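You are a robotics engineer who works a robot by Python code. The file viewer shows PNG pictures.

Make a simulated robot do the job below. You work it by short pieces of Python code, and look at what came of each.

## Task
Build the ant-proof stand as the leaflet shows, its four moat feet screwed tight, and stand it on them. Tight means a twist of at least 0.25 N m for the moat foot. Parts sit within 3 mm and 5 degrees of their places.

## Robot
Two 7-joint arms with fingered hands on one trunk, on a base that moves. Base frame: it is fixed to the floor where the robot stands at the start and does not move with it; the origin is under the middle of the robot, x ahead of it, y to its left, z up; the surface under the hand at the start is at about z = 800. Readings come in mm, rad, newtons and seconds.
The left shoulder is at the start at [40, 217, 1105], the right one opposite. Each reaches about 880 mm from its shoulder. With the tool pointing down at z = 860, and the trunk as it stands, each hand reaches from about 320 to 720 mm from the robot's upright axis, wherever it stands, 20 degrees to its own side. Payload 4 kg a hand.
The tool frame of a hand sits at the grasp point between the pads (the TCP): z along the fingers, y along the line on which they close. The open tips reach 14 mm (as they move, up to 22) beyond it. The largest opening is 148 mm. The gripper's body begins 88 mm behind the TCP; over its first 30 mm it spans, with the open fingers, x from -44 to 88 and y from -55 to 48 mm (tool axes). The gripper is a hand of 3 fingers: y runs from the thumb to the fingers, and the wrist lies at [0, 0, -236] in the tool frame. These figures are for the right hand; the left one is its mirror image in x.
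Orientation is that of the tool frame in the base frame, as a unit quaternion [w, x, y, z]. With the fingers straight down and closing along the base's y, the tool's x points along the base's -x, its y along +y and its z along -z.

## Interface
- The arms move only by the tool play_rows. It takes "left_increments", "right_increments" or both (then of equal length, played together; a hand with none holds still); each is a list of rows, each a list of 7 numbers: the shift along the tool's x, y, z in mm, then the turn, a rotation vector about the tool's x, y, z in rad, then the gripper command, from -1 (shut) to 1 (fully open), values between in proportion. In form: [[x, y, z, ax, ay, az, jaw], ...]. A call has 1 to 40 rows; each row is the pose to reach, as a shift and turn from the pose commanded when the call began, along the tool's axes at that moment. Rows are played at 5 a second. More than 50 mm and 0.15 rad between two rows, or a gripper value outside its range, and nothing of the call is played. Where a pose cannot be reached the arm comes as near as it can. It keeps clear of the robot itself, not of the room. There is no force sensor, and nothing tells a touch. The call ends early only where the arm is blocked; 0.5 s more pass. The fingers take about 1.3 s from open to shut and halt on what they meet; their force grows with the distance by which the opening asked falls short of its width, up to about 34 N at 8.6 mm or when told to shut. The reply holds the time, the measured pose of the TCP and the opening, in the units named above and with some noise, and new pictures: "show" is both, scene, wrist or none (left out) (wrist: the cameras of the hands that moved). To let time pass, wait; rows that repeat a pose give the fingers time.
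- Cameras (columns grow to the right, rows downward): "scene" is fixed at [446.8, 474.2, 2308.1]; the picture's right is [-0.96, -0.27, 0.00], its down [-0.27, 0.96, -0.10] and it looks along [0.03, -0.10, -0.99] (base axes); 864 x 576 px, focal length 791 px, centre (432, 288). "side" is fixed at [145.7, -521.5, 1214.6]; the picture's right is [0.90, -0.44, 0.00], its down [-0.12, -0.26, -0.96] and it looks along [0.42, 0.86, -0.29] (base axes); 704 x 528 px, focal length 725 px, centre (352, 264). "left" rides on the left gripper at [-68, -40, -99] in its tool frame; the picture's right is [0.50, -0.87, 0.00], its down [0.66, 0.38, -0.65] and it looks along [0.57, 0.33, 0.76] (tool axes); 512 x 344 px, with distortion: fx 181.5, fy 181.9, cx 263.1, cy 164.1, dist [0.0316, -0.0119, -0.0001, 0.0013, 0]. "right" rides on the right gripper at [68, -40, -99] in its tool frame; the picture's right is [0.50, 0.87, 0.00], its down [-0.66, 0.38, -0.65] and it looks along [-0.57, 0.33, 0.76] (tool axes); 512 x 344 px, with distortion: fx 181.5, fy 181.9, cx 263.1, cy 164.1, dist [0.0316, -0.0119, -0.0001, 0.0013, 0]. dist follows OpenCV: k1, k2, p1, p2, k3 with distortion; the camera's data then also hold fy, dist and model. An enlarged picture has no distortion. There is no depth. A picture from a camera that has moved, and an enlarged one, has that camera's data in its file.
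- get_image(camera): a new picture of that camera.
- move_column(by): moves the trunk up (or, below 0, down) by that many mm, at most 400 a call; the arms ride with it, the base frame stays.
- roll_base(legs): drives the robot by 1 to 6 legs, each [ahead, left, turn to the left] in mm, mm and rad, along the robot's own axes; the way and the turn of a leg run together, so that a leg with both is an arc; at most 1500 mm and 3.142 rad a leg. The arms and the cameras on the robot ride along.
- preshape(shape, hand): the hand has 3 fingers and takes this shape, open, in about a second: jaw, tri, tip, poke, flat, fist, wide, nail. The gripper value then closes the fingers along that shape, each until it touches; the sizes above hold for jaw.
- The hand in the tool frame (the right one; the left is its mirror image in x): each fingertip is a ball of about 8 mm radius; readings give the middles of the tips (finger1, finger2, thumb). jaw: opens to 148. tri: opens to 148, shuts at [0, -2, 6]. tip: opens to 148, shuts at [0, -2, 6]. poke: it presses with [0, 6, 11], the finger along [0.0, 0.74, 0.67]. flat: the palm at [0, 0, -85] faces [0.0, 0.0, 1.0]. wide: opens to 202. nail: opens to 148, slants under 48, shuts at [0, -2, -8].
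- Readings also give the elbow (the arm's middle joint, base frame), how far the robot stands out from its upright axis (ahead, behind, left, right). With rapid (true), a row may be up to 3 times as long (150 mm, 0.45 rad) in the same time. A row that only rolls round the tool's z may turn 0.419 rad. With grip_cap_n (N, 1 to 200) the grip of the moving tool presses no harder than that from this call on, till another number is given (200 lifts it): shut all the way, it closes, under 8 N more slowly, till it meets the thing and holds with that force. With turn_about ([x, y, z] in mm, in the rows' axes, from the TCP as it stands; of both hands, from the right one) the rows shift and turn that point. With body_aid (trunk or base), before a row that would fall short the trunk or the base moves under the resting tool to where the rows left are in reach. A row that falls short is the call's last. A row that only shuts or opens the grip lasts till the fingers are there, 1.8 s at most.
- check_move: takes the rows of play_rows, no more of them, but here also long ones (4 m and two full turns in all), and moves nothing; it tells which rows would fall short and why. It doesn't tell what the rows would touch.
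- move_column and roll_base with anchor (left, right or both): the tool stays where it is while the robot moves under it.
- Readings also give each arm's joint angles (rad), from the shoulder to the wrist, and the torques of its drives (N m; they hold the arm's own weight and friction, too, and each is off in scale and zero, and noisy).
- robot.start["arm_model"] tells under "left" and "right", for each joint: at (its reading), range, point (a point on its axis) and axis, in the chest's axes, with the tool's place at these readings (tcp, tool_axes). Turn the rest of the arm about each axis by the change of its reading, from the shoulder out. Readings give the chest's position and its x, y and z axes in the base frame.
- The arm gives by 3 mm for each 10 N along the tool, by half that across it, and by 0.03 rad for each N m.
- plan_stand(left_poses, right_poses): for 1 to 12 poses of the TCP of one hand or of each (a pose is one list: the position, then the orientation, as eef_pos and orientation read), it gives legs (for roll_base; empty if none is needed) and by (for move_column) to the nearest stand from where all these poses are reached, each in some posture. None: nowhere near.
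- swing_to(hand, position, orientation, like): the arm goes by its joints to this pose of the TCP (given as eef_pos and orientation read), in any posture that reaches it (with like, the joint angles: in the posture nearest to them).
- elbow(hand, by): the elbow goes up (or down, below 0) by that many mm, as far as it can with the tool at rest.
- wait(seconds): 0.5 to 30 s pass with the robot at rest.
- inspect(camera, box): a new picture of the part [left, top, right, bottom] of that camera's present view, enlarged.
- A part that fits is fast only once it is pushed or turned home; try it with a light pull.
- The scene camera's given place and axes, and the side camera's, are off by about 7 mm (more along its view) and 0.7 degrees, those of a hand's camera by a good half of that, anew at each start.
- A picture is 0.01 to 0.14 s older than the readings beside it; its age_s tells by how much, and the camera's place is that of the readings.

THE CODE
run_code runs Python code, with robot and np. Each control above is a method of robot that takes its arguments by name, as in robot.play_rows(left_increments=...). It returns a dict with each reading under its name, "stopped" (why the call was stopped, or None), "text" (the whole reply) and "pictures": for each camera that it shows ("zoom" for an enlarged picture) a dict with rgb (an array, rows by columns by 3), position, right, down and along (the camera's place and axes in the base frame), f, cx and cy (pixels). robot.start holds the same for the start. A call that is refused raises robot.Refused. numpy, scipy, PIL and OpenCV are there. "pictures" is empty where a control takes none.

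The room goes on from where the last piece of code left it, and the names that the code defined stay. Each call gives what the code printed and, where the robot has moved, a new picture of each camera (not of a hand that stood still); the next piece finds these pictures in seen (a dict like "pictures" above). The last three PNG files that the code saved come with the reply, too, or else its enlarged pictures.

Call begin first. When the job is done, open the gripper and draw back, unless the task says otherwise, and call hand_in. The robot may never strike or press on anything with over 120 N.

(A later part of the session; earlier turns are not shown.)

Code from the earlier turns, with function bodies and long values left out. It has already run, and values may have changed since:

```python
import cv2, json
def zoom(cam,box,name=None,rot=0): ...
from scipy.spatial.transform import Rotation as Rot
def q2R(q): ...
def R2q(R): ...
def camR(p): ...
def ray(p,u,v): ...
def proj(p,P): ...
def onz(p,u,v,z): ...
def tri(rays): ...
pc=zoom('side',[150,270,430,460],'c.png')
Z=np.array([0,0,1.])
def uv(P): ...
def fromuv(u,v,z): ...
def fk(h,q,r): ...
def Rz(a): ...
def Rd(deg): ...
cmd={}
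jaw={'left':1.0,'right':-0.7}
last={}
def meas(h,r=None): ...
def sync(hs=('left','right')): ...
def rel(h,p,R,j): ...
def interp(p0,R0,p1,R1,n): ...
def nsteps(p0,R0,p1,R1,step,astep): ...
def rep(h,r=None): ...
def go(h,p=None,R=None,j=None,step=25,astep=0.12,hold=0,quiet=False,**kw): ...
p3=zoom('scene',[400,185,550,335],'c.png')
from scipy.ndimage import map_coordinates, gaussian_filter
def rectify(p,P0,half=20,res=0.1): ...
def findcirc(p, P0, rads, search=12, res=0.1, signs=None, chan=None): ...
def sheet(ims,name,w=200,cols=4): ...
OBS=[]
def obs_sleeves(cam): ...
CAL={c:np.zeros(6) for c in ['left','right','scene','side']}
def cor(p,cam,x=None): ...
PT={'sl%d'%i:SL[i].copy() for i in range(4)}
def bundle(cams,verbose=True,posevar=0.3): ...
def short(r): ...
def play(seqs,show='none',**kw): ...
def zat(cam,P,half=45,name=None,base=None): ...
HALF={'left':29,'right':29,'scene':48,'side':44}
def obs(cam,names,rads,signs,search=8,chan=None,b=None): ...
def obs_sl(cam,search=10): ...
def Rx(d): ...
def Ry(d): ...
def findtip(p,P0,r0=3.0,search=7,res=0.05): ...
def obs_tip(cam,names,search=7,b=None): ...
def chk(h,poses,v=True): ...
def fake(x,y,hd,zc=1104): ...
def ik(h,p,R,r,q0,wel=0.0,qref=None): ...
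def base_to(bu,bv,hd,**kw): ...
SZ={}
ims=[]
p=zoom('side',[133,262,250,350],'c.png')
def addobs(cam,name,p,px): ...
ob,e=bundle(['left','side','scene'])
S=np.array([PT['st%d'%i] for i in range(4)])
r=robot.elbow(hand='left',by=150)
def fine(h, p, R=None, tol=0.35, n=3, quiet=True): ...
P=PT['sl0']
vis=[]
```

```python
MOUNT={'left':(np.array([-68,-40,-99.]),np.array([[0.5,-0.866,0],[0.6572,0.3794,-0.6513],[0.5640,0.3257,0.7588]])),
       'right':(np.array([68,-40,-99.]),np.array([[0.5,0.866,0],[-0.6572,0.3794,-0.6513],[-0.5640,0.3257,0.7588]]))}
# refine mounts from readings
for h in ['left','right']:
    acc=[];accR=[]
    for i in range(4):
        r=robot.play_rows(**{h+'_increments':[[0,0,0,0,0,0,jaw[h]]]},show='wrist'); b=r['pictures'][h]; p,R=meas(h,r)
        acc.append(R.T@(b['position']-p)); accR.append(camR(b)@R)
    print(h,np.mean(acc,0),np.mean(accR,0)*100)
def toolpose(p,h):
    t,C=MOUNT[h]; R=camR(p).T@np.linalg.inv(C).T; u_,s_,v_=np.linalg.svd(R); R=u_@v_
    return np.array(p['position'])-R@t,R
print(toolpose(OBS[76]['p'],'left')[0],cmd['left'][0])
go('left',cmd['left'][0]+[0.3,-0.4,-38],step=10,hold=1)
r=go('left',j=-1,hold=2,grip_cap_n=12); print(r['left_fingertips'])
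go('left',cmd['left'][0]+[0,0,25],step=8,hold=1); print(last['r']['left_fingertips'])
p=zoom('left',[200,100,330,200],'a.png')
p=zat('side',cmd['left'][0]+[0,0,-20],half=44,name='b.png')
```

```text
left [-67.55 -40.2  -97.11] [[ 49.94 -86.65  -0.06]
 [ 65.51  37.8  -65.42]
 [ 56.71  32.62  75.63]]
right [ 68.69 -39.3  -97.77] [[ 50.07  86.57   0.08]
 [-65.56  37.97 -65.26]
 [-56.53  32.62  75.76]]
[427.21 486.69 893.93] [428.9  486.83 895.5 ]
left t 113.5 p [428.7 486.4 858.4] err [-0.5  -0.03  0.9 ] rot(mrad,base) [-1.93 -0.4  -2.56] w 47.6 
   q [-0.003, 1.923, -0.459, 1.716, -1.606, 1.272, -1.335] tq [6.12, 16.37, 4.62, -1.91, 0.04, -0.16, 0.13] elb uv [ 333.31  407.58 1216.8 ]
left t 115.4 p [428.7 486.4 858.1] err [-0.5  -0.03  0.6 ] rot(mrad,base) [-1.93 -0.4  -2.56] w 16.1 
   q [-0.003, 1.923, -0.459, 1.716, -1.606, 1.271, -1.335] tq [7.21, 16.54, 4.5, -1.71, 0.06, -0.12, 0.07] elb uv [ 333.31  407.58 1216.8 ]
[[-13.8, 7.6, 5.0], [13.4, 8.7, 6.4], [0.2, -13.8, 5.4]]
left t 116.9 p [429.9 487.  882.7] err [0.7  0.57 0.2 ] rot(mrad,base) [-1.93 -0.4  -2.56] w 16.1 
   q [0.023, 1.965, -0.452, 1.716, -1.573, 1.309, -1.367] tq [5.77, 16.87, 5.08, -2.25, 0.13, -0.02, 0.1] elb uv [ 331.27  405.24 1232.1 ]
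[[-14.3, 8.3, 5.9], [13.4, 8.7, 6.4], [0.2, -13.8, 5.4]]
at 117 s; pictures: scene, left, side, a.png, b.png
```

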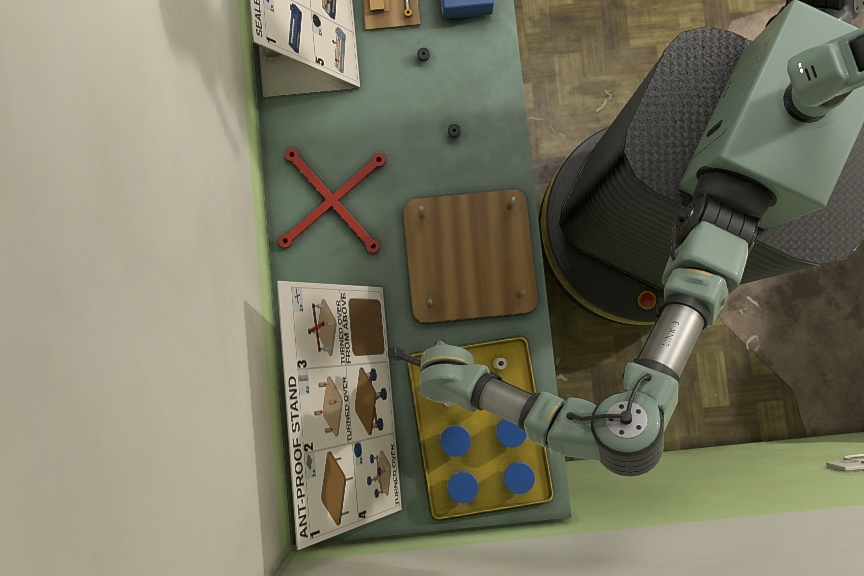

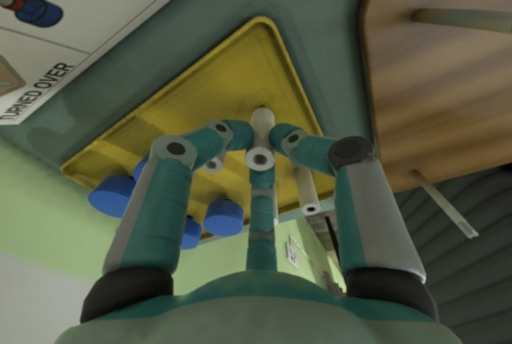

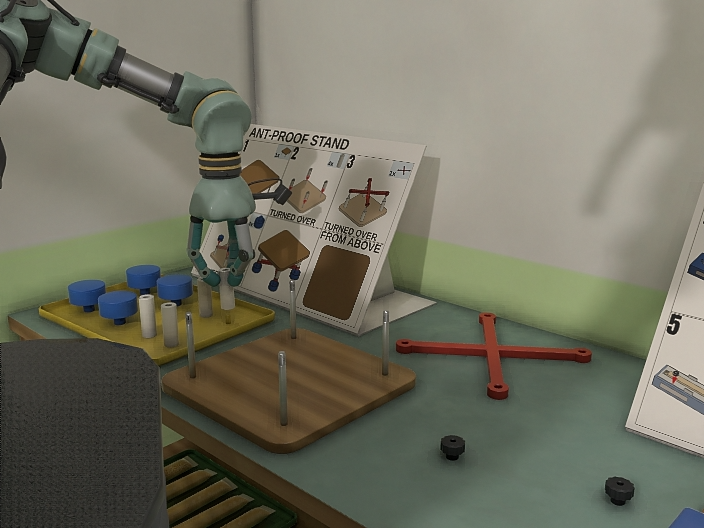

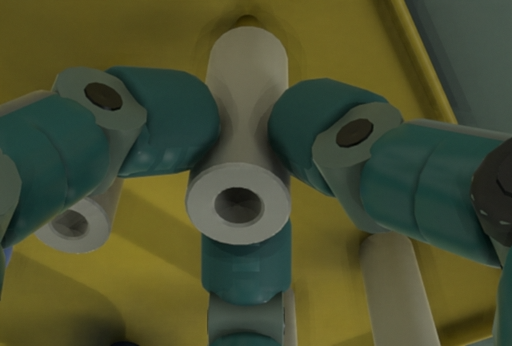

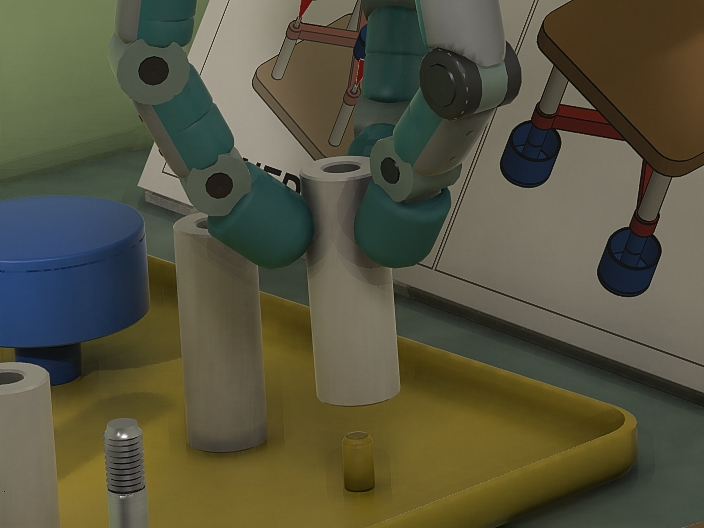

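```python
def vplane(p,P0,z0,z1,hw=16,res=0.1):
    d=np.array(P0[:2])-np.array(p['position'][:2]); d/=np.linalg.norm(d); e=np.array([d[1],-d[0],0])
    s=np.arange(-hw,hw+1e-6,res); zz=np.arange(z1,z0-1e-6,-res); S_,Z_=np.meshgrid(s,zz)
    P=np.array([P0[0],P0[1],0])+S_.ravel()[:,None]*e+Z_.ravel()[:,None]*Z
    q=proj(p,P).astype(np.float32)
    im=cv2.remap(p['rgb'],q[:,0].reshape(S_.shape),q[:,1].reshape(S_.shape),cv2.INTER_LINEAR)
    return im,s,zz,e
def band(im,s,zz,za,zb,r0,c0=0,cs=4,slopes=(0,),rs=(-0.3,-0.2,-0.1,0,0.1,0.2,0.3),draw=None):
    f=cv2.GaussianBlur(im.astype(np.float32),(0,0),1.2); f=np.log(f+15)
    g=np.sqrt((np.gradient(f,axis=1)**2).sum(2)); g=np.sqrt(g)
    idx=np.where((zz>=za)&(zz<=zb))[0][::3]; zm=(za+zb)/2; res=s[1]-s[0]; best=(-1,)
    C=np.arange(c0-cs,c0+cs,0.05)
    for m in slopes:
        for dr in rs:
            x=C[:,None]+m*(zz[idx]-zm)[None,:]; Y=np.broadcast_to(idx,x.shape)
            a=map_coordinates(g,[Y,(x-r0-dr-s[0])/res],order=1).mean(1); b=map_coordinates(g,[Y,(x+r0+dr-s[0])/res],order=1).mean(1)
            sc_=np.sqrt(a*b); i=sc_.argmax()
            if sc_[i]>best[0]: best=(sc_[i],C[i],m,r0+dr)
    _,c,m,r=best
    if draw is not None:
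        for sg in (-1,1):
            for z_ in np.arange(za,zb,1.5):
                cv2.circle(draw,(int(round((c+m*(z_-zm)+sg*r-s[0])/res)),int(round((zz[0]-z_)/res))),1,(255,0,0),-1)
    return c,m,r,zm
def align(h,S_,zb,rad,zr,stud_side=(-30,-6),stud_wr=(-55,-30),slopes=np.arange(-0.05,0.051,0.005),name='a.png',cams=None):
    # S_: stud tip; zb: z of held part's lower end; zr: range above zb for its silhouette
    A=[];b=[];ims=[];tl=[]
    for cam in cams or ['side',h]:
        p=cor(zat(cam,np.array([S_[0],S_[1],S_[2]-(5 if cam=='side' else 12)]),half=HALF[cam]+(0 if cam=='side' else 3)),cam)
        im,s,zz,e=vplane(p,S_,S_[2]-60,zb+45); d=im.copy()
        rg=stud_side if cam=='side' else stud_wr
        c1,_,r1,_=band(im,s,zz,S_[2]+rg[0],S_[2]+rg[1],4.0,draw=d)
        c2,m,r2,zm=band(im,s,zz,zb+zr[0],zb+zr[1],rad,slopes=slopes,draw=d); c2b=c2+m*(zb-zm)
        print(cam,'e',e[:2],'stud %.2f (r %.1f) part %.2f (r %.1f) slope %.3f -> off %.2f'%(c1,r1,c2b,r2,m,c2b-c1))
        A.append(e[:2]);b.append(c2b-c1);ims.append(d);tl.append(m)
    off=np.linalg.lstsq(np.array(A),np.array(b),rcond=None)[0]; tilt=np.linalg.lstsq(np.array(A),np.array(tl),rcond=None)[0]
    print('offset',off,'tilt mrad',tilt*1000)
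    sheet(ims,name,w=240,cols=len(ims)); return np.array([*off,0]),tilt
S1=PT['st1']
go('left',cmd['left'][0]*[1,1,0]+[0,0,985],quiet=True)
go('left',(S1[0],S1[1],985),quiet=True)
go('left',(S1[0],S1[1],S1[2]+54+7),hold=2)
off,tilt=align('left',S1,S1[2]+7,10.35,(0,25))
```

```text
left t 121.2 p [486.3 368.  959.6] err [-1.73 -0.83 -0.44] rot(mrad,base) [-2.36  1.55  1.35] w 15.3 
   q [-0.323, 2.18, 0.033, 1.765, -1.424, 1.375, -1.159] tq [10.63, 11.92, 4.32, -2.76, 0.05, -0.1, 0.05] elb uv [ 369.17  332.15 1293.5 ]
side e [ 0.94 -0.35] stud -0.10 (r 3.9) part -2.15 (r 10.5) slope -0.000 -> off -2.05
left e [0.15 0.99] stud -0.50 (r 3.7) part -1.48 (r 10.2) slope 0.010 -> off -0.97
offset [-2.42 -0.61] tilt mrad [3.62 9.56]
at 121 s; pictures: scene, left, side, a.png
```

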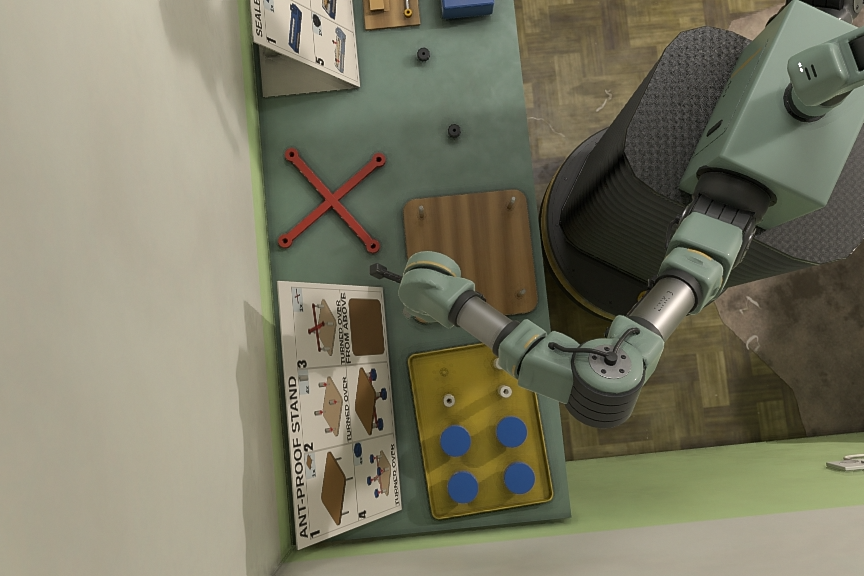

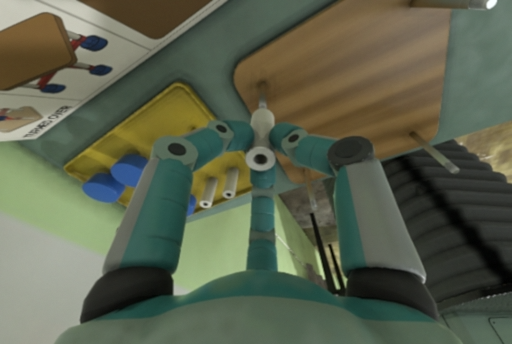

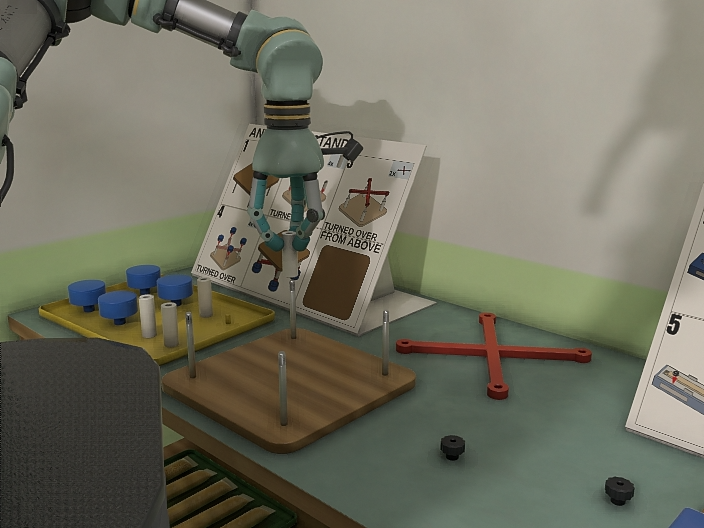

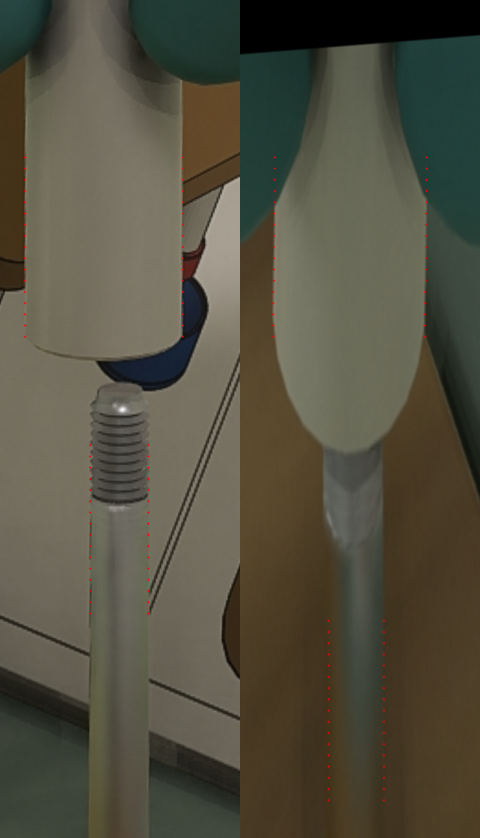

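```python
go('left',cmd['left'][0]+[2.25,0.2,0],hold=2)
off,tilt=align('left',S1,S1[2]+7,10.35,(0,18),stud_wr=(-15,-9))
```

```text
left t 121.8 p [489.4 368.1 960.2] err [-0.88 -0.93  0.16] rot(mrad,base) [-2.35  1.56 -2.56] w 15.3 
   q [-0.335, 2.182, 0.04, 1.754, -1.419, 1.377, -1.166] tq [9.87, 13.0, 4.48, -2.99, 0.16, -0.1, 0.04] elb uv [ 368.96  329.88 1293.3 ]
side e [ 0.94 -0.35] stud -0.10 (r 3.9) part 0.25 (r 10.5) slope -0.000 -> off 0.35
left e [0.15 0.99] stud -0.90 (r 4.3) part -1.19 (r 10.7) slope 0.015 -> off -0.28
offset [ 0.25 -0.33] tilt mrad [ 5.43 14.34]
at 122 s; pictures: scene, side, a.png
```

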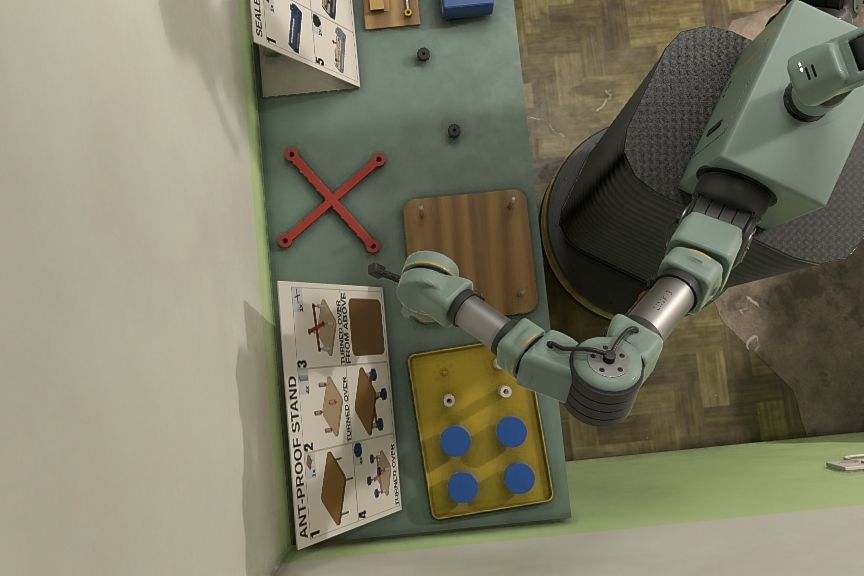

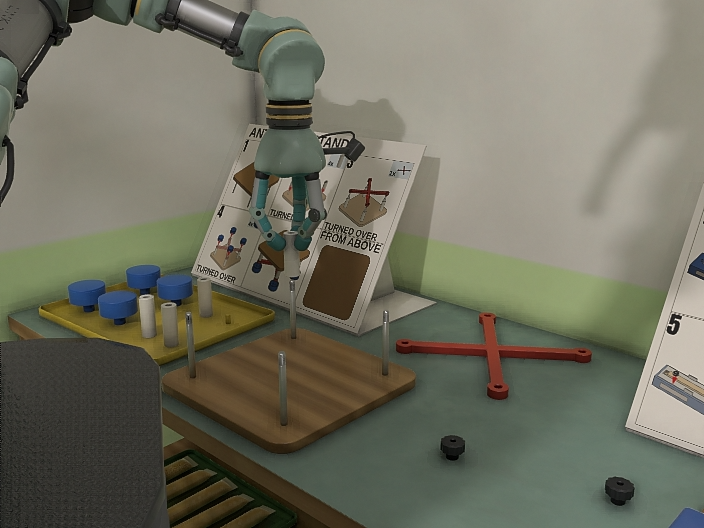

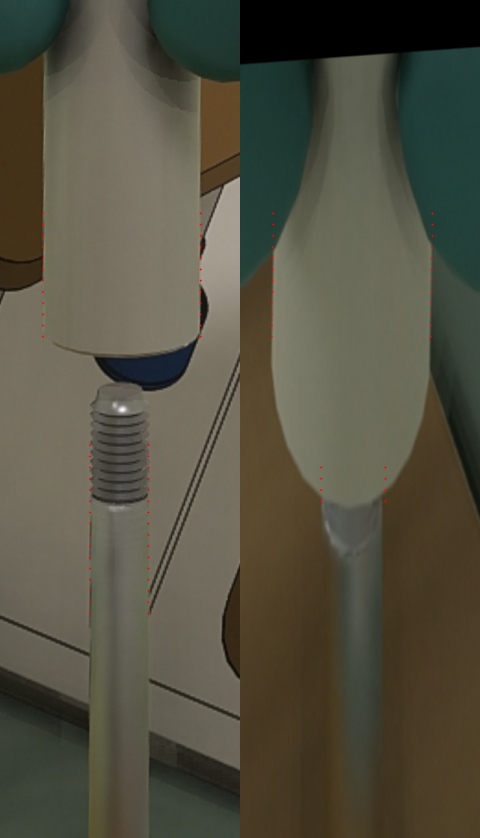

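```python
def zon(p,P,u,v):
    o,d=ray(p,u,v); t=((np.array(P[:2])-o[:2])@d[:2])/(d[:2]@d[:2]); return (o+t*d)[2]
print('board top',zon(cor(pc,'side'),PT['st3'],337,412),zon(cor(pc,'side'),PT['st2'],591,287.5))
go('left',cmd['left'][0]+[-0.2,0.2,-8],step=4,hold=1)
go('left',cmd['left'][0]+[0,0,-8],step=2,hold=1)
p=zat('side',S1,half=44,name='a.png')
```

```text
board top 812.7665350476711 812.1909660363142
left t 122.8 p [490.6 367.7 952.2] err [ 0.52 -1.53  0.16] rot(mrad,base) [-2.35  1.56 -2.56] w 15.3 
   q [-0.347, 2.173, 0.038, 1.761, -1.428, 1.356, -1.152] tq [10.06, 11.88, 4.09, -2.59, 0.05, -0.2, 0.18] elb uv [ 372.04  333.01 1290.8 ]
left t 124.2 p [490.4 369.1 945.3] err [ 0.32 -0.13  1.26] rot(mrad,base) [-2.35  1.56 -2.56] w 14.9 
   q [-0.36, 2.164, 0.038, 1.766, -1.435, 1.339, -1.138] tq [10.24, 12.91, 4.36, -2.47, 0.05, -0.13, 0.15] elb uv [ 372.77  334.12 1285.1 ]
at 124 s; pictures: scene, left, side, a.png
```

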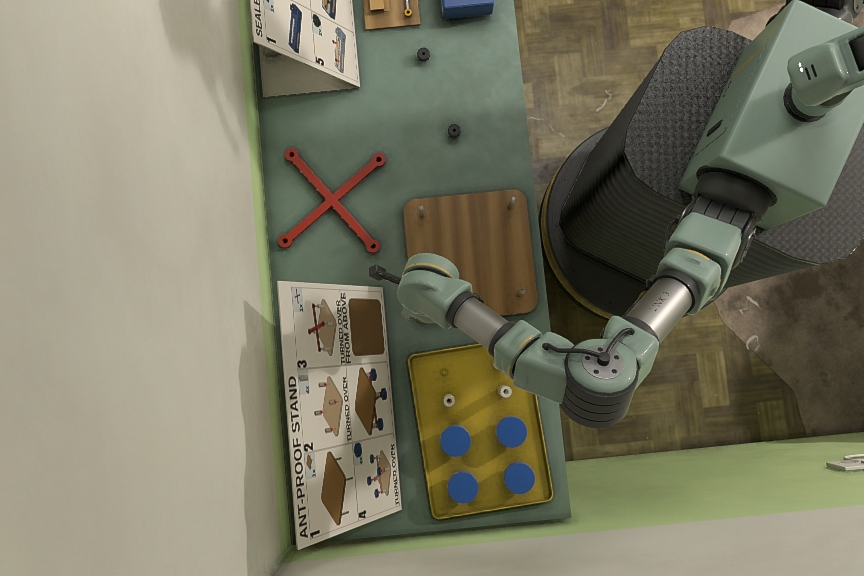

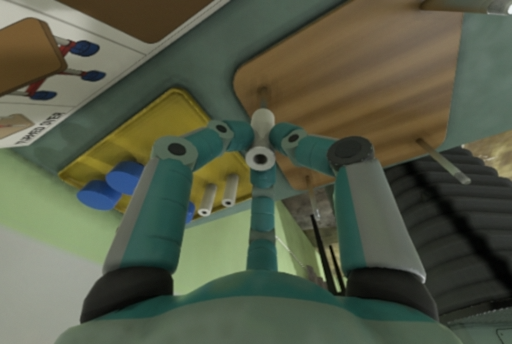

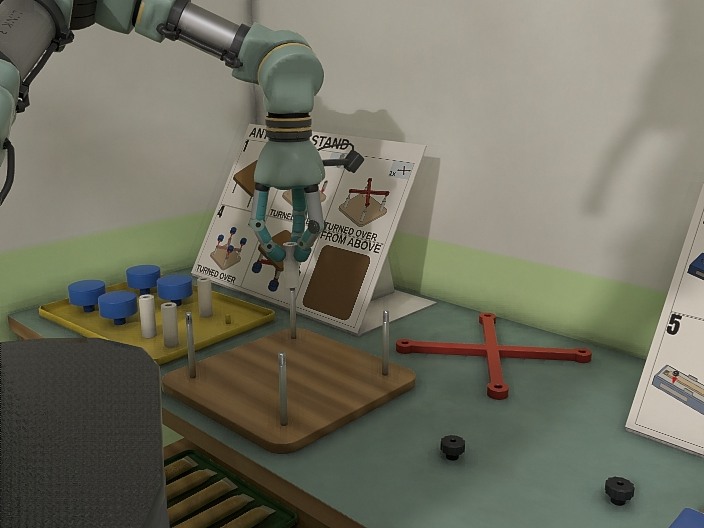

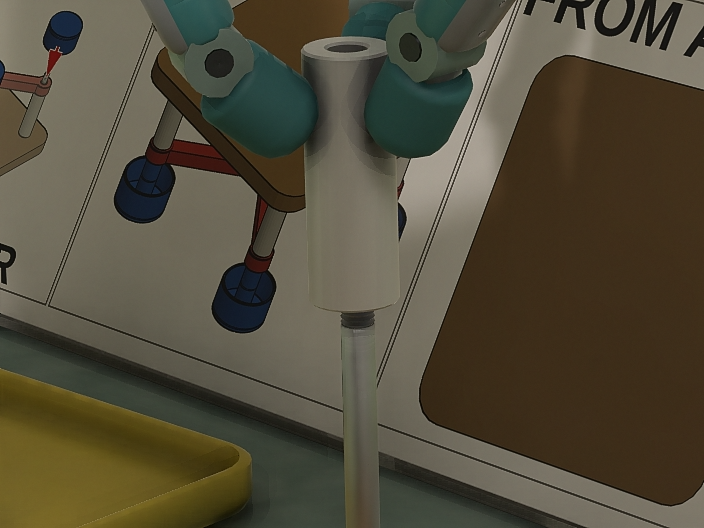

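```python
x,y,_=cmd['left'][0]
go('left',(x,y,910),step=6,hold=1)
go('left',(x,y,878),step=6,hold=1)
p=zat('side',(x,y,850),half=44,name='a.png')
```

```text
left t 126.1 p [489.5 369.1 909.6] err [-0.58 -0.13 -0.4 ] rot(mrad,base) [-1.93 -0.4  -2.56] w 16.1 
   q [-0.426, 2.131, 0.044, 1.791, -1.466, 1.257, -1.073] tq [9.73, 11.69, 3.77, -2.28, -0.08, 0.1, 0.12] elb uv [ 384.17  332.36 1272.5 ]
left t 128.2 p [489.1 368.6 878.1] err [-0.98 -0.63  0.1 ] rot(mrad,base) [-2.35  1.56 -2.56] w 16.1 
   q [-0.51, 2.108, 0.061, 1.794, -1.491, 1.183, -1.023] tq [10.89, 11.24, 3.44, -2.69, -0.27, -0.08, 0.1] elb uv [ 391.73  333.19 1253.  ]
at 128 s; pictures: scene, left, side, a.png
```

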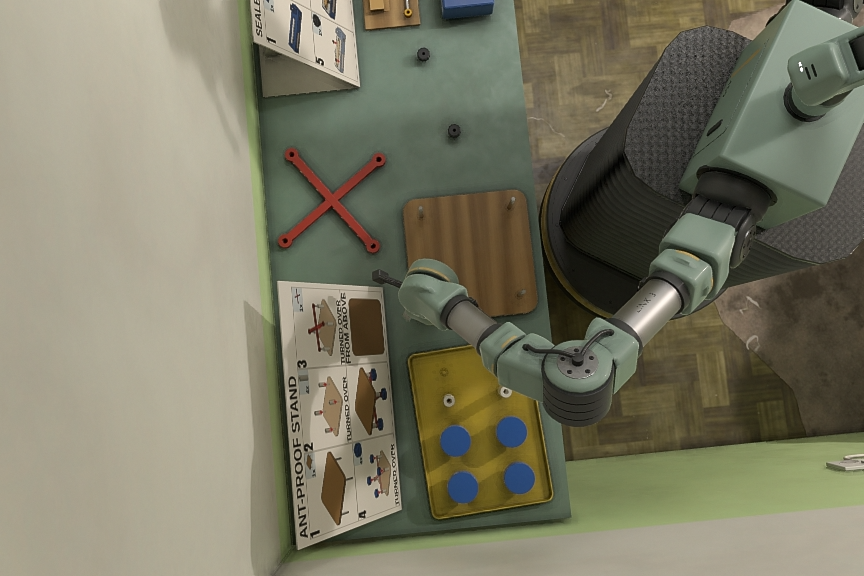

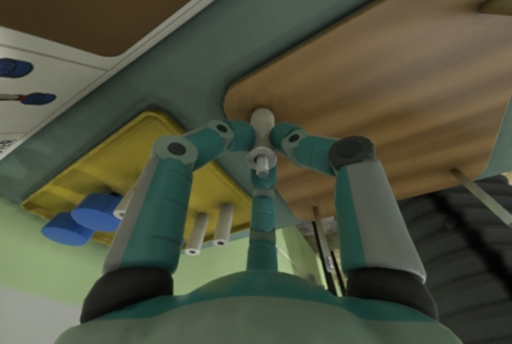

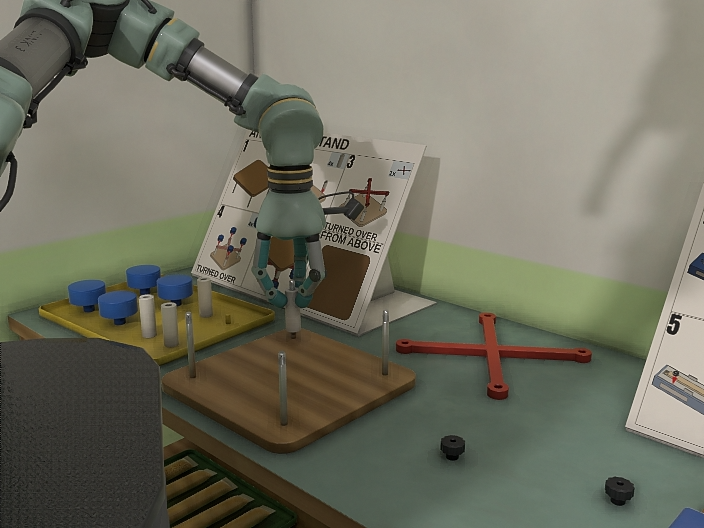

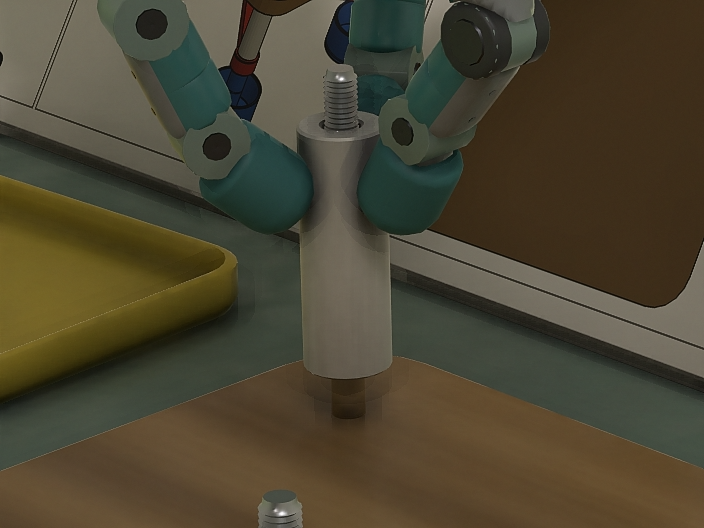

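```python
go('left',(x,y,866.5),step=4,hold=1)
go('left',j=-0.35,hold=2,quiet=True)
p=zat('side',(x,y,850),half=44,name='b.png')
go('left',(x,y,960),step=20,quiet=True)
def elbow_up(h='left',zmin=1230):
    z=last['r'][h+'_elbow'][2]
    if z<zmin:
        r=robot.elbow(hand=h,by=float(zmin+50-z)); last['r']=r; print('elbow',z,'->',uv(r[h+'_elbow']))
def relpos(h,C,p):
    pt,R=toolpose(p,h); return C-pt
def pick_sleeve(n,yaw=24):
    global vis
    P=PT[n]; elbow_up()
    go('left',(P[0],P[1],960),Rd(yaw),j=-0.35,quiet=True)
    go('left',(P[0],P[1],890),hold=2,quiet=True)
    vis=[]; C=obs('left',[n],[4.6,10.4],[1,-1],6,lambda a:a[...,2])[n]
    d=C-np.array(last['r']['left_eef_pos']); print('rel',d)
    assert np.hypot(d[0],d[1])<4
    go('left',cmd['left'][0]+[d[0],d[1],-32],step=10,hold=1)
    r=go('left',j=-1,hold=2,grip_cap_n=12,quiet=True); print(r['left_fingertips'],r['left_gripper_width'])
    assert 12<r['left_gripper_width']<22
    go('left',cmd['left'][0]+[0,0,24],step=8,quiet=True)
    go('left',cmd['left'][0]*[1,1,0]+[0,0,985],quiet=True)
def hover_sleeve(n,yaw=24):
    S_=PT[n]
    go('left',(S_[0],S_[1],985),Rd(yaw),quiet=True)
    go('left',(S_[0],S_[1],S_[2]+54+8),hold=2)
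    for i in range(3):
        off,tilt=align('left',S_,S_[2]+8,10.35,(0,18),stud_wr=(-15,-10))
        if np.linalg.norm(off)<0.5 or np.linalg.norm(off)>5: break
        go('left',cmd['left'][0]-off,hold=2,quiet=True)
    return off
pick_sleeve('sl1'); hover_sleeve('st2')
```

```text
left t 129.7 p [489.8 368.5 866.9] err [-0.28 -0.73  0.4 ] rot(mrad,base) [-2.35  1.56 -2.56] w 16.3 
   q [-0.545, 2.101, 0.07, 1.792, -1.499, 1.155, -1.005] tq [10.94, 11.04, 3.62, -2.89, -0.44, -0.29, 0.12] elb uv [ 397.37  331.74 1248.5 ]
77 left sl1 [406.81 534.14 863.86] [0.96 0.78 0.  ] [ 4.58 10.38] 0.05
rel [ -0.09   1.44 -27.84]
left t 137.8 p [405.3 535.4 859. ] err [-0.46  0.6   1.  ] rot(mrad,base) [-4.75  3.08 -1.72] w 47.6 
   q [0.155, 1.927, -0.663, 1.616, -1.55, 1.283, -1.52] tq [5.25, 16.76, 4.15, -1.83, 0.03, -0.19, 0.17] elb uv [ 318.31  420.38 1215.1 ]
[[-14.4, 8.3, 6.5], [13.7, 6.6, 5.4], [0.0, -13.5, 5.2]] 15.8
left t 147.3 p [548.8 210.3 959.8] err [-0.15 -0.02 -0.26] rot(mrad,base) [-2.79  3.5  -4.09] w 0.0 
   q [-0.73, 2.4, 0.506, 1.695, -1.37, 1.361, -0.852] tq [14.91, 6.29, 3.85, -2.71, 0.11, -0.18, 0.07] elb uv [ 429.49  218.25 1297.4 ]
side e [ 0.88 -0.48] stud -0.00 (r 4.0) part 0.87 (r 10.0) slope -0.025 -> off 0.87
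left e [0.14 0.99] stud -0.70 (r 4.1) part 0.75 (r 10.0) slope 0.050 -> off 1.45
offset [1.67 1.23] tilt mrad [-0.93 50.62]
side e [ 0.88 -0.48] stud -0.00 (r 4.0) part 0.48 (r 10.3) slope -0.020 -> off 0.48
left e [0.14 0.99] stud 1.00 (r 4.1) part 0.30 (r 10.3) slope -0.050 -> off -0.70
offset [ 0.15 -0.73] tilt mrad [-46.67 -43.97]
side e [ 0.88 -0.48] stud -0.00 (r 4.0) part 0.77 (r 10.2) slope -0.030 -> off 0.77
left e [0.12 0.99] stud 1.40 (r 4.0) part 3.00 (r 10.0) slope -0.050 -> off 1.60
offset [1.64 1.41] tilt mrad [-57.6  -43.14]
at 149 s; pictures: scene, left, side, b.png, a.png
```

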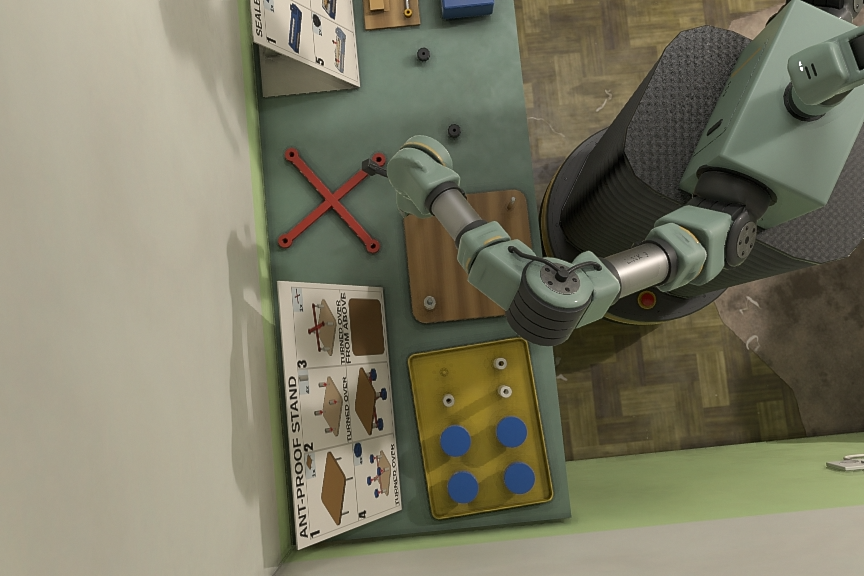

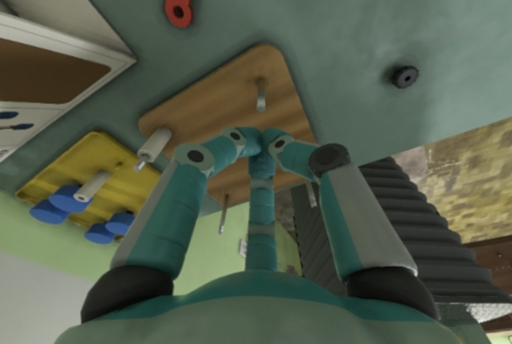

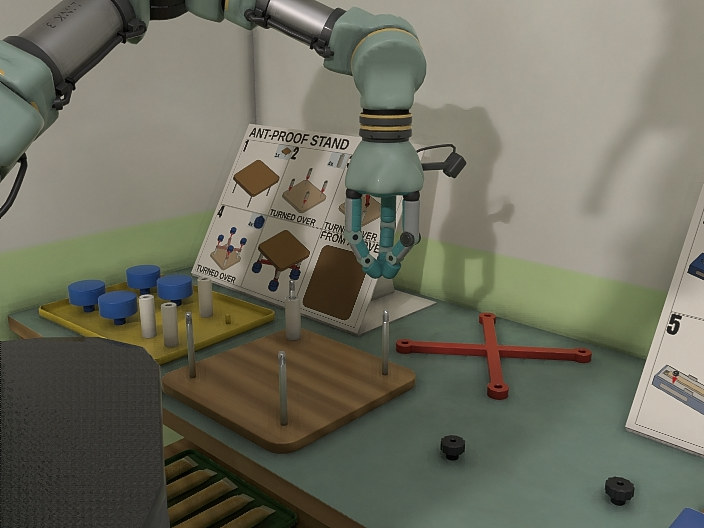

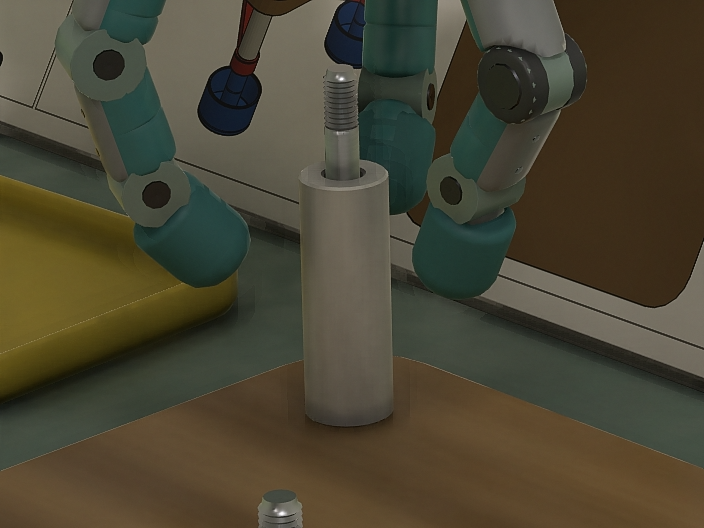

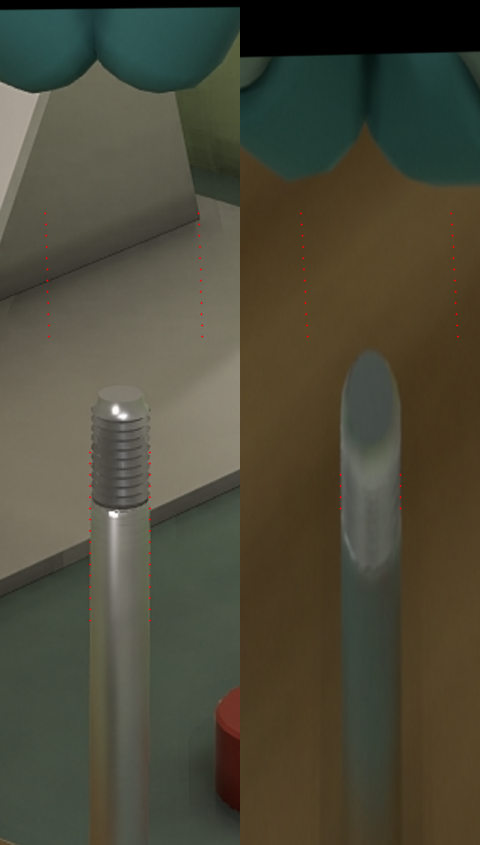

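```python
ob,e=bundle(['left','side','scene'],verbose=False); print(CAL['left'],PT['sl1'],e[-2:])
def tq(h,n=3):
    L=[robot.wait(seconds=0.5) for i in range(n)]; last['r']=L[-1]
    return np.mean([r[h+'_joint torques'] for r in L],0)
def force(h,dt,r=None):
    # force on the tool at the TCP (base axes) and twist about z, from torque changes
    r=r or last['r']; t,R,pts,ax=fk(h,r[h+'_joint angles'],r)
    J=np.array([np.cross(ax[i],t-pts[i]) for i in range(7)])/1000
    w=np.array([1/0.6,1/0.6,1/0.4,1/0.4,1/0.08,1/0.08,0])
    return -np.linalg.lstsq(J*w[:,None],dt*w,rcond=None)[0]
P=PT['sl1']
go('left',(P[0],P[1],970),Rd(24),j=-0.35,quiet=True)
go('left',(P[0],P[1],890),hold=2)
vis=[]; C=obs('left',['sl1'],[4.6,10.4],[1,-1],6,lambda a:a[...,2])['sl1']
print('rel',C-toolpose(OBS[-1]['p'],'left')[0])
go('left',(P[0],P[1],855),step=10,hold=1)
p=zoom('left',[220,130,306,188],'a.png'); pc_=cor(p,'left'); C,rs,e_,im=findcirc(pc_,PT['sl1'],[4.6,10.4],6,signs=[1,-1],chan=lambda a:a[...,2]); print(C,rs,C-toolpose(p,'left')[0])
t0=tq('left')
r=go('left',j=-1,hold=2,grip_cap_n=15); print(r['left_fingertips'])
t1=tq('left'); print(t1-t0,force('left',t1-t0))
p=zoom('left',[220,130,306,188],'b.png'); pc_=cor(p,'left'); C,rs,e_,im=findcirc(pc_,PT['sl1'],[4.6,10.4],6,signs=[1,-1],chan=lambda a:a[...,2]); print(C,rs,C-toolpose(p,'left')[0])
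```

```text
[ 2.26  4.02 -1.49 -0.34 10.84  4.35] [406.03 533.86 863.44] [[0.15 0.24]
 [0.22 0.23]]
left t 154.3 p [404.7 534.4 890.2] err [-1.33  0.54  0.2 ] rot(mrad,base) [ 1.54  2.37 -1.72] w 46.5 
   q [0.33, 1.911, -0.674, 1.625, -1.679, 1.478, -1.559] tq [5.45, 16.1, 4.81, -1.62, 0.01, -0.13, 0.16] elb uv [ 304.1   433.84 1212.4 ]
78 left sl1 [407.13 534.73 863.44] [1.1  0.87 0.  ] [ 4.62 10.45] 0.05
rel [  3.37  -1.2  -26.58]
left t 155.6 p [406.  535.1 855.8] err [-0.03  1.24  0.8 ] rot(mrad,base) [ 1.54  2.37 -1.72] w 46.5 
   q [0.323, 1.859, -0.721, 1.621, -1.698, 1.403, -1.515] tq [5.11, 16.12, 4.83, -1.39, 0.1, -0.17, 0.13] elb uv [ 310.26  431.46 1190.4 ]
[406.59 534.73 863.44] [np.float64(4.624012545885496), np.float64(10.48371807736469)] [ 1.26 -1.72  8.41]
left t 159.0 p [405.9 534.8 855.5] err [-0.13  0.94  0.5 ] rot(mrad,base) [ 1.54  2.37 -1.72] w 15.3 
   q [0.323, 1.859, -0.723, 1.621, -1.698, 1.403, -1.515] tq [4.97, 17.14, 5.17, -1.43, 0.11, -0.07, 0.08] elb uv [ 310.26  431.46 1190.4 ]
[[-12.4, 7.5, 5.5], [11.5, 6.7, 4.8], [0.3, -14.5, 4.9]]
[-0.1   0.22 -0.03  0.13  0.02 -0.    0.01] [ 0.01  0.06 -0.08]
[406.18 535.5  863.44] [np.float64(4.76307466455582), np.float64(10.712338515319857)] [ 0.83 -0.76  8.62]
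at 161 s; pictures: scene, left, side, a.png, b.png
```

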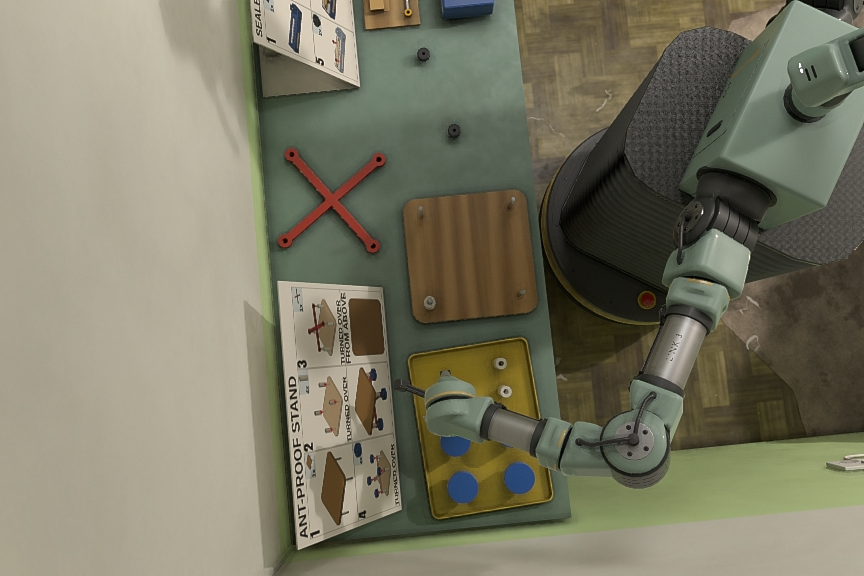

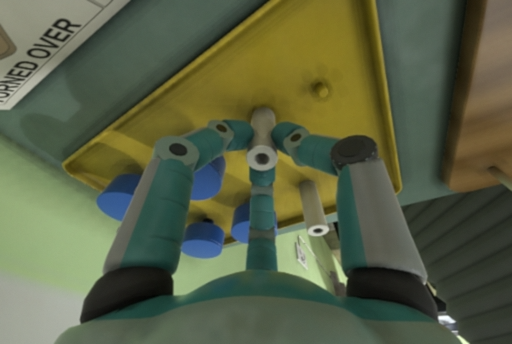

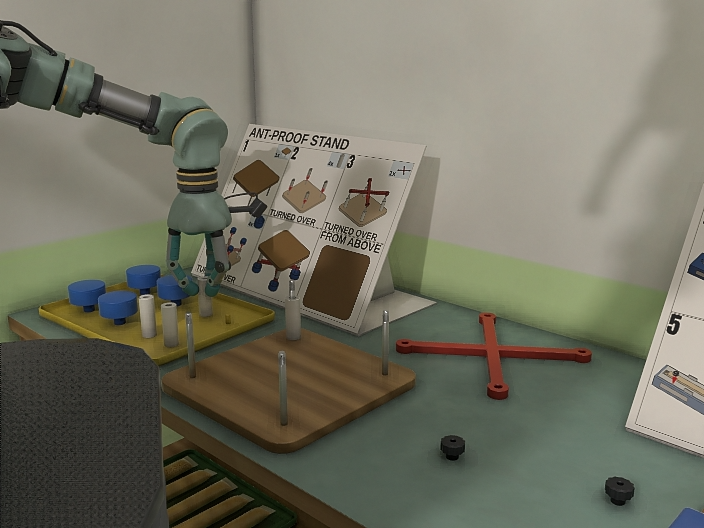

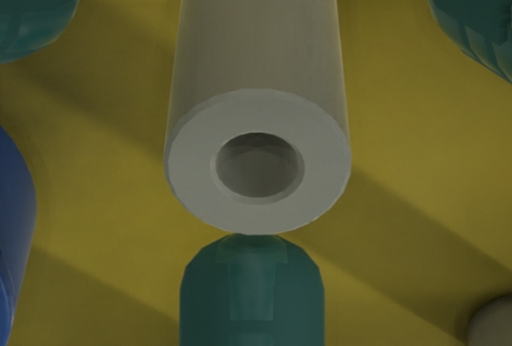

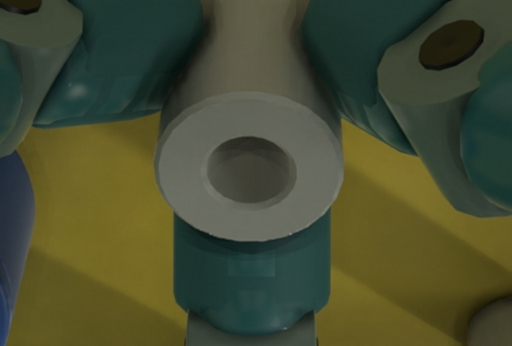

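```python
for i in range(4):
    r=go('left',cmd['left'][0]+[0,0,5],step=2.5,quiet=True)
    print(r['left_eef_pos'],r['left_gripper_width'],r['left_fingertips'],force('left',np.array(r['left_joint torques'])-t0))
p=zat('side',cmd['left'][0]+[0,0,-20],half=44,name='b.png')
```

```text
[406.0, 534.4, 859.8] 15.3 [[-12.4, 7.5, 5.5], [11.5, 6.7, 4.8], [0.3, -14.5, 4.9]] [ 0.5   0.04 -0.93]
[405.4, 533.6, 864.5] 15.3 [[-12.4, 7.5, 5.5], [11.5, 6.7, 4.8], [0.3, -14.5, 4.9]] [ 0.36  0.19 -0.82]
[404.3, 533.0, 870.1] 15.3 [[-12.4, 7.5, 5.5], [11.5, 6.7, 4.8], [0.3, -14.5, 4.9]] [ 0.33  0.33 -1.37]
[405.4, 534.7, 875.5] 15.4 [[-14.8, 8.9, 6.5], [11.6, 7.9, 4.6], [0.3, -14.5, 4.9]] [-0.64  0.36 -0.91]
at 164 s; pictures: scene, left, side, b.png
```

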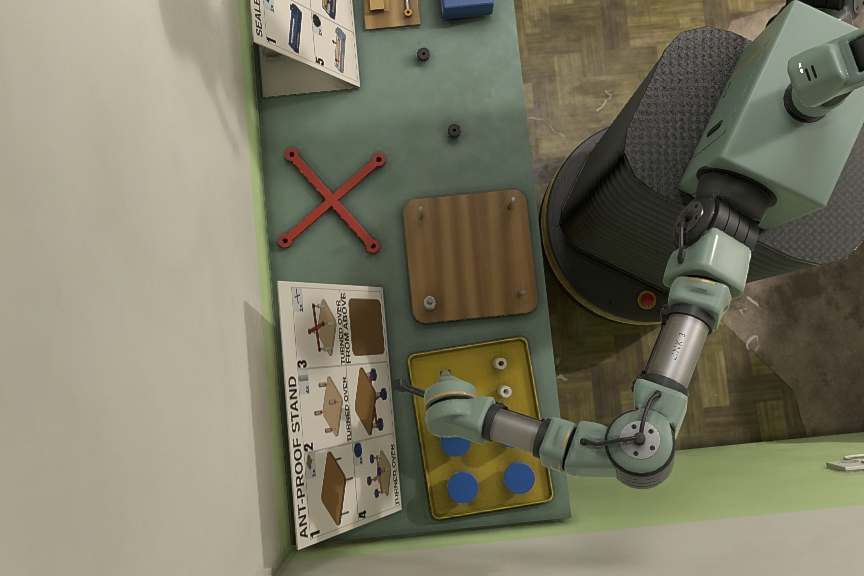

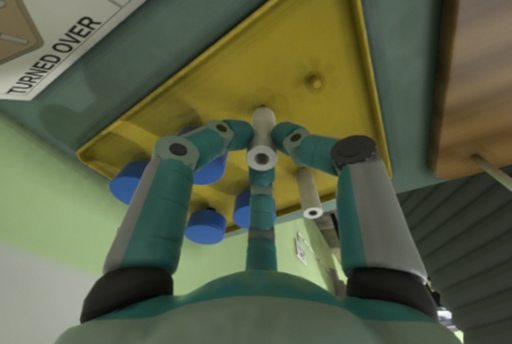

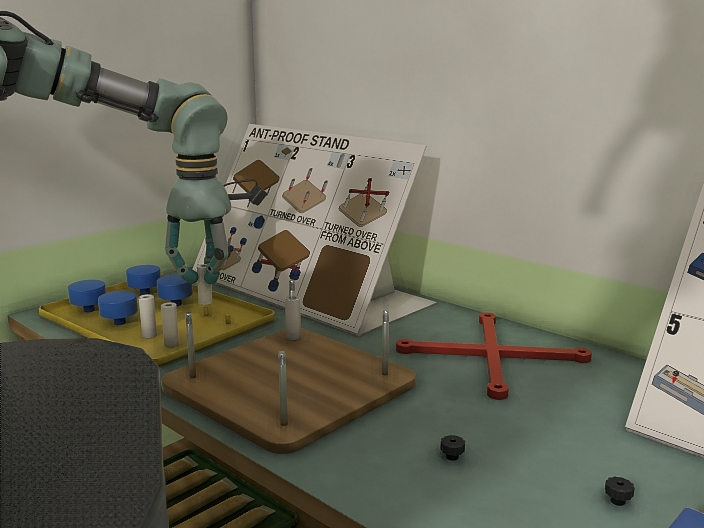

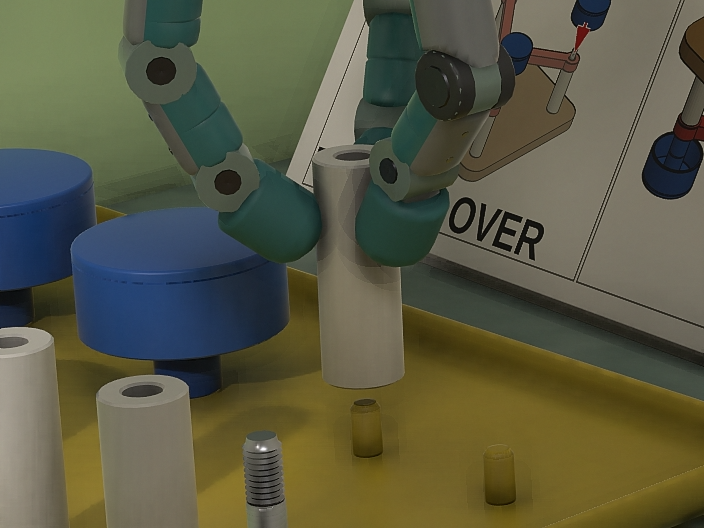

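```python
def hover_sleeve(n,yaw=24,L_=50):
    S_=PT[n]
    go('left',cmd['left'][0]*[1,1,0]+[0,0,985],quiet=True)
    go('left',(S_[0],S_[1],985),Rd(yaw),quiet=True)
    r=go('left',(S_[0],S_[1],S_[2]+L_+9),hold=2)
    assert r['left_gripper_width']>10
    for i in range(3):
        off,tilt=align('left',S_,S_[2]+9,10.35,(0,15),stud_wr=(-15,-9))
        if np.linalg.norm(off)<0.5 or np.linalg.norm(off)>5: break
        go('left',cmd['left'][0]-off,hold=2,quiet=True)
    return off
off=hover_sleeve('st2')
```

```text
left t 171.0 p [547.7 210.  958.2] err [-1.45 -0.12  0.47] rot(mrad,base) [ 1.13  4.33 -3.68] w 14.7 
   q [-0.733, 2.402, 0.508, 1.695, -1.374, 1.361, -0.848] tq [15.35, 6.12, 4.19, -2.97, 0.1, -0.05, 0.09] elb uv [ 430.2   219.59 1296.3 ]
side e [ 0.88 -0.48] stud 0.10 (r 4.0) part -0.15 (r 10.5) slope -0.000 -> off -0.25
left e [0.13 0.99] stud 0.50 (r 4.0) part 0.25 (r 10.5) slope -0.000 -> off -0.25
offset [-0.39 -0.2 ] tilt mrad [-0. -0.]
at 171 s; pictures: scene, left, side, a.png
```

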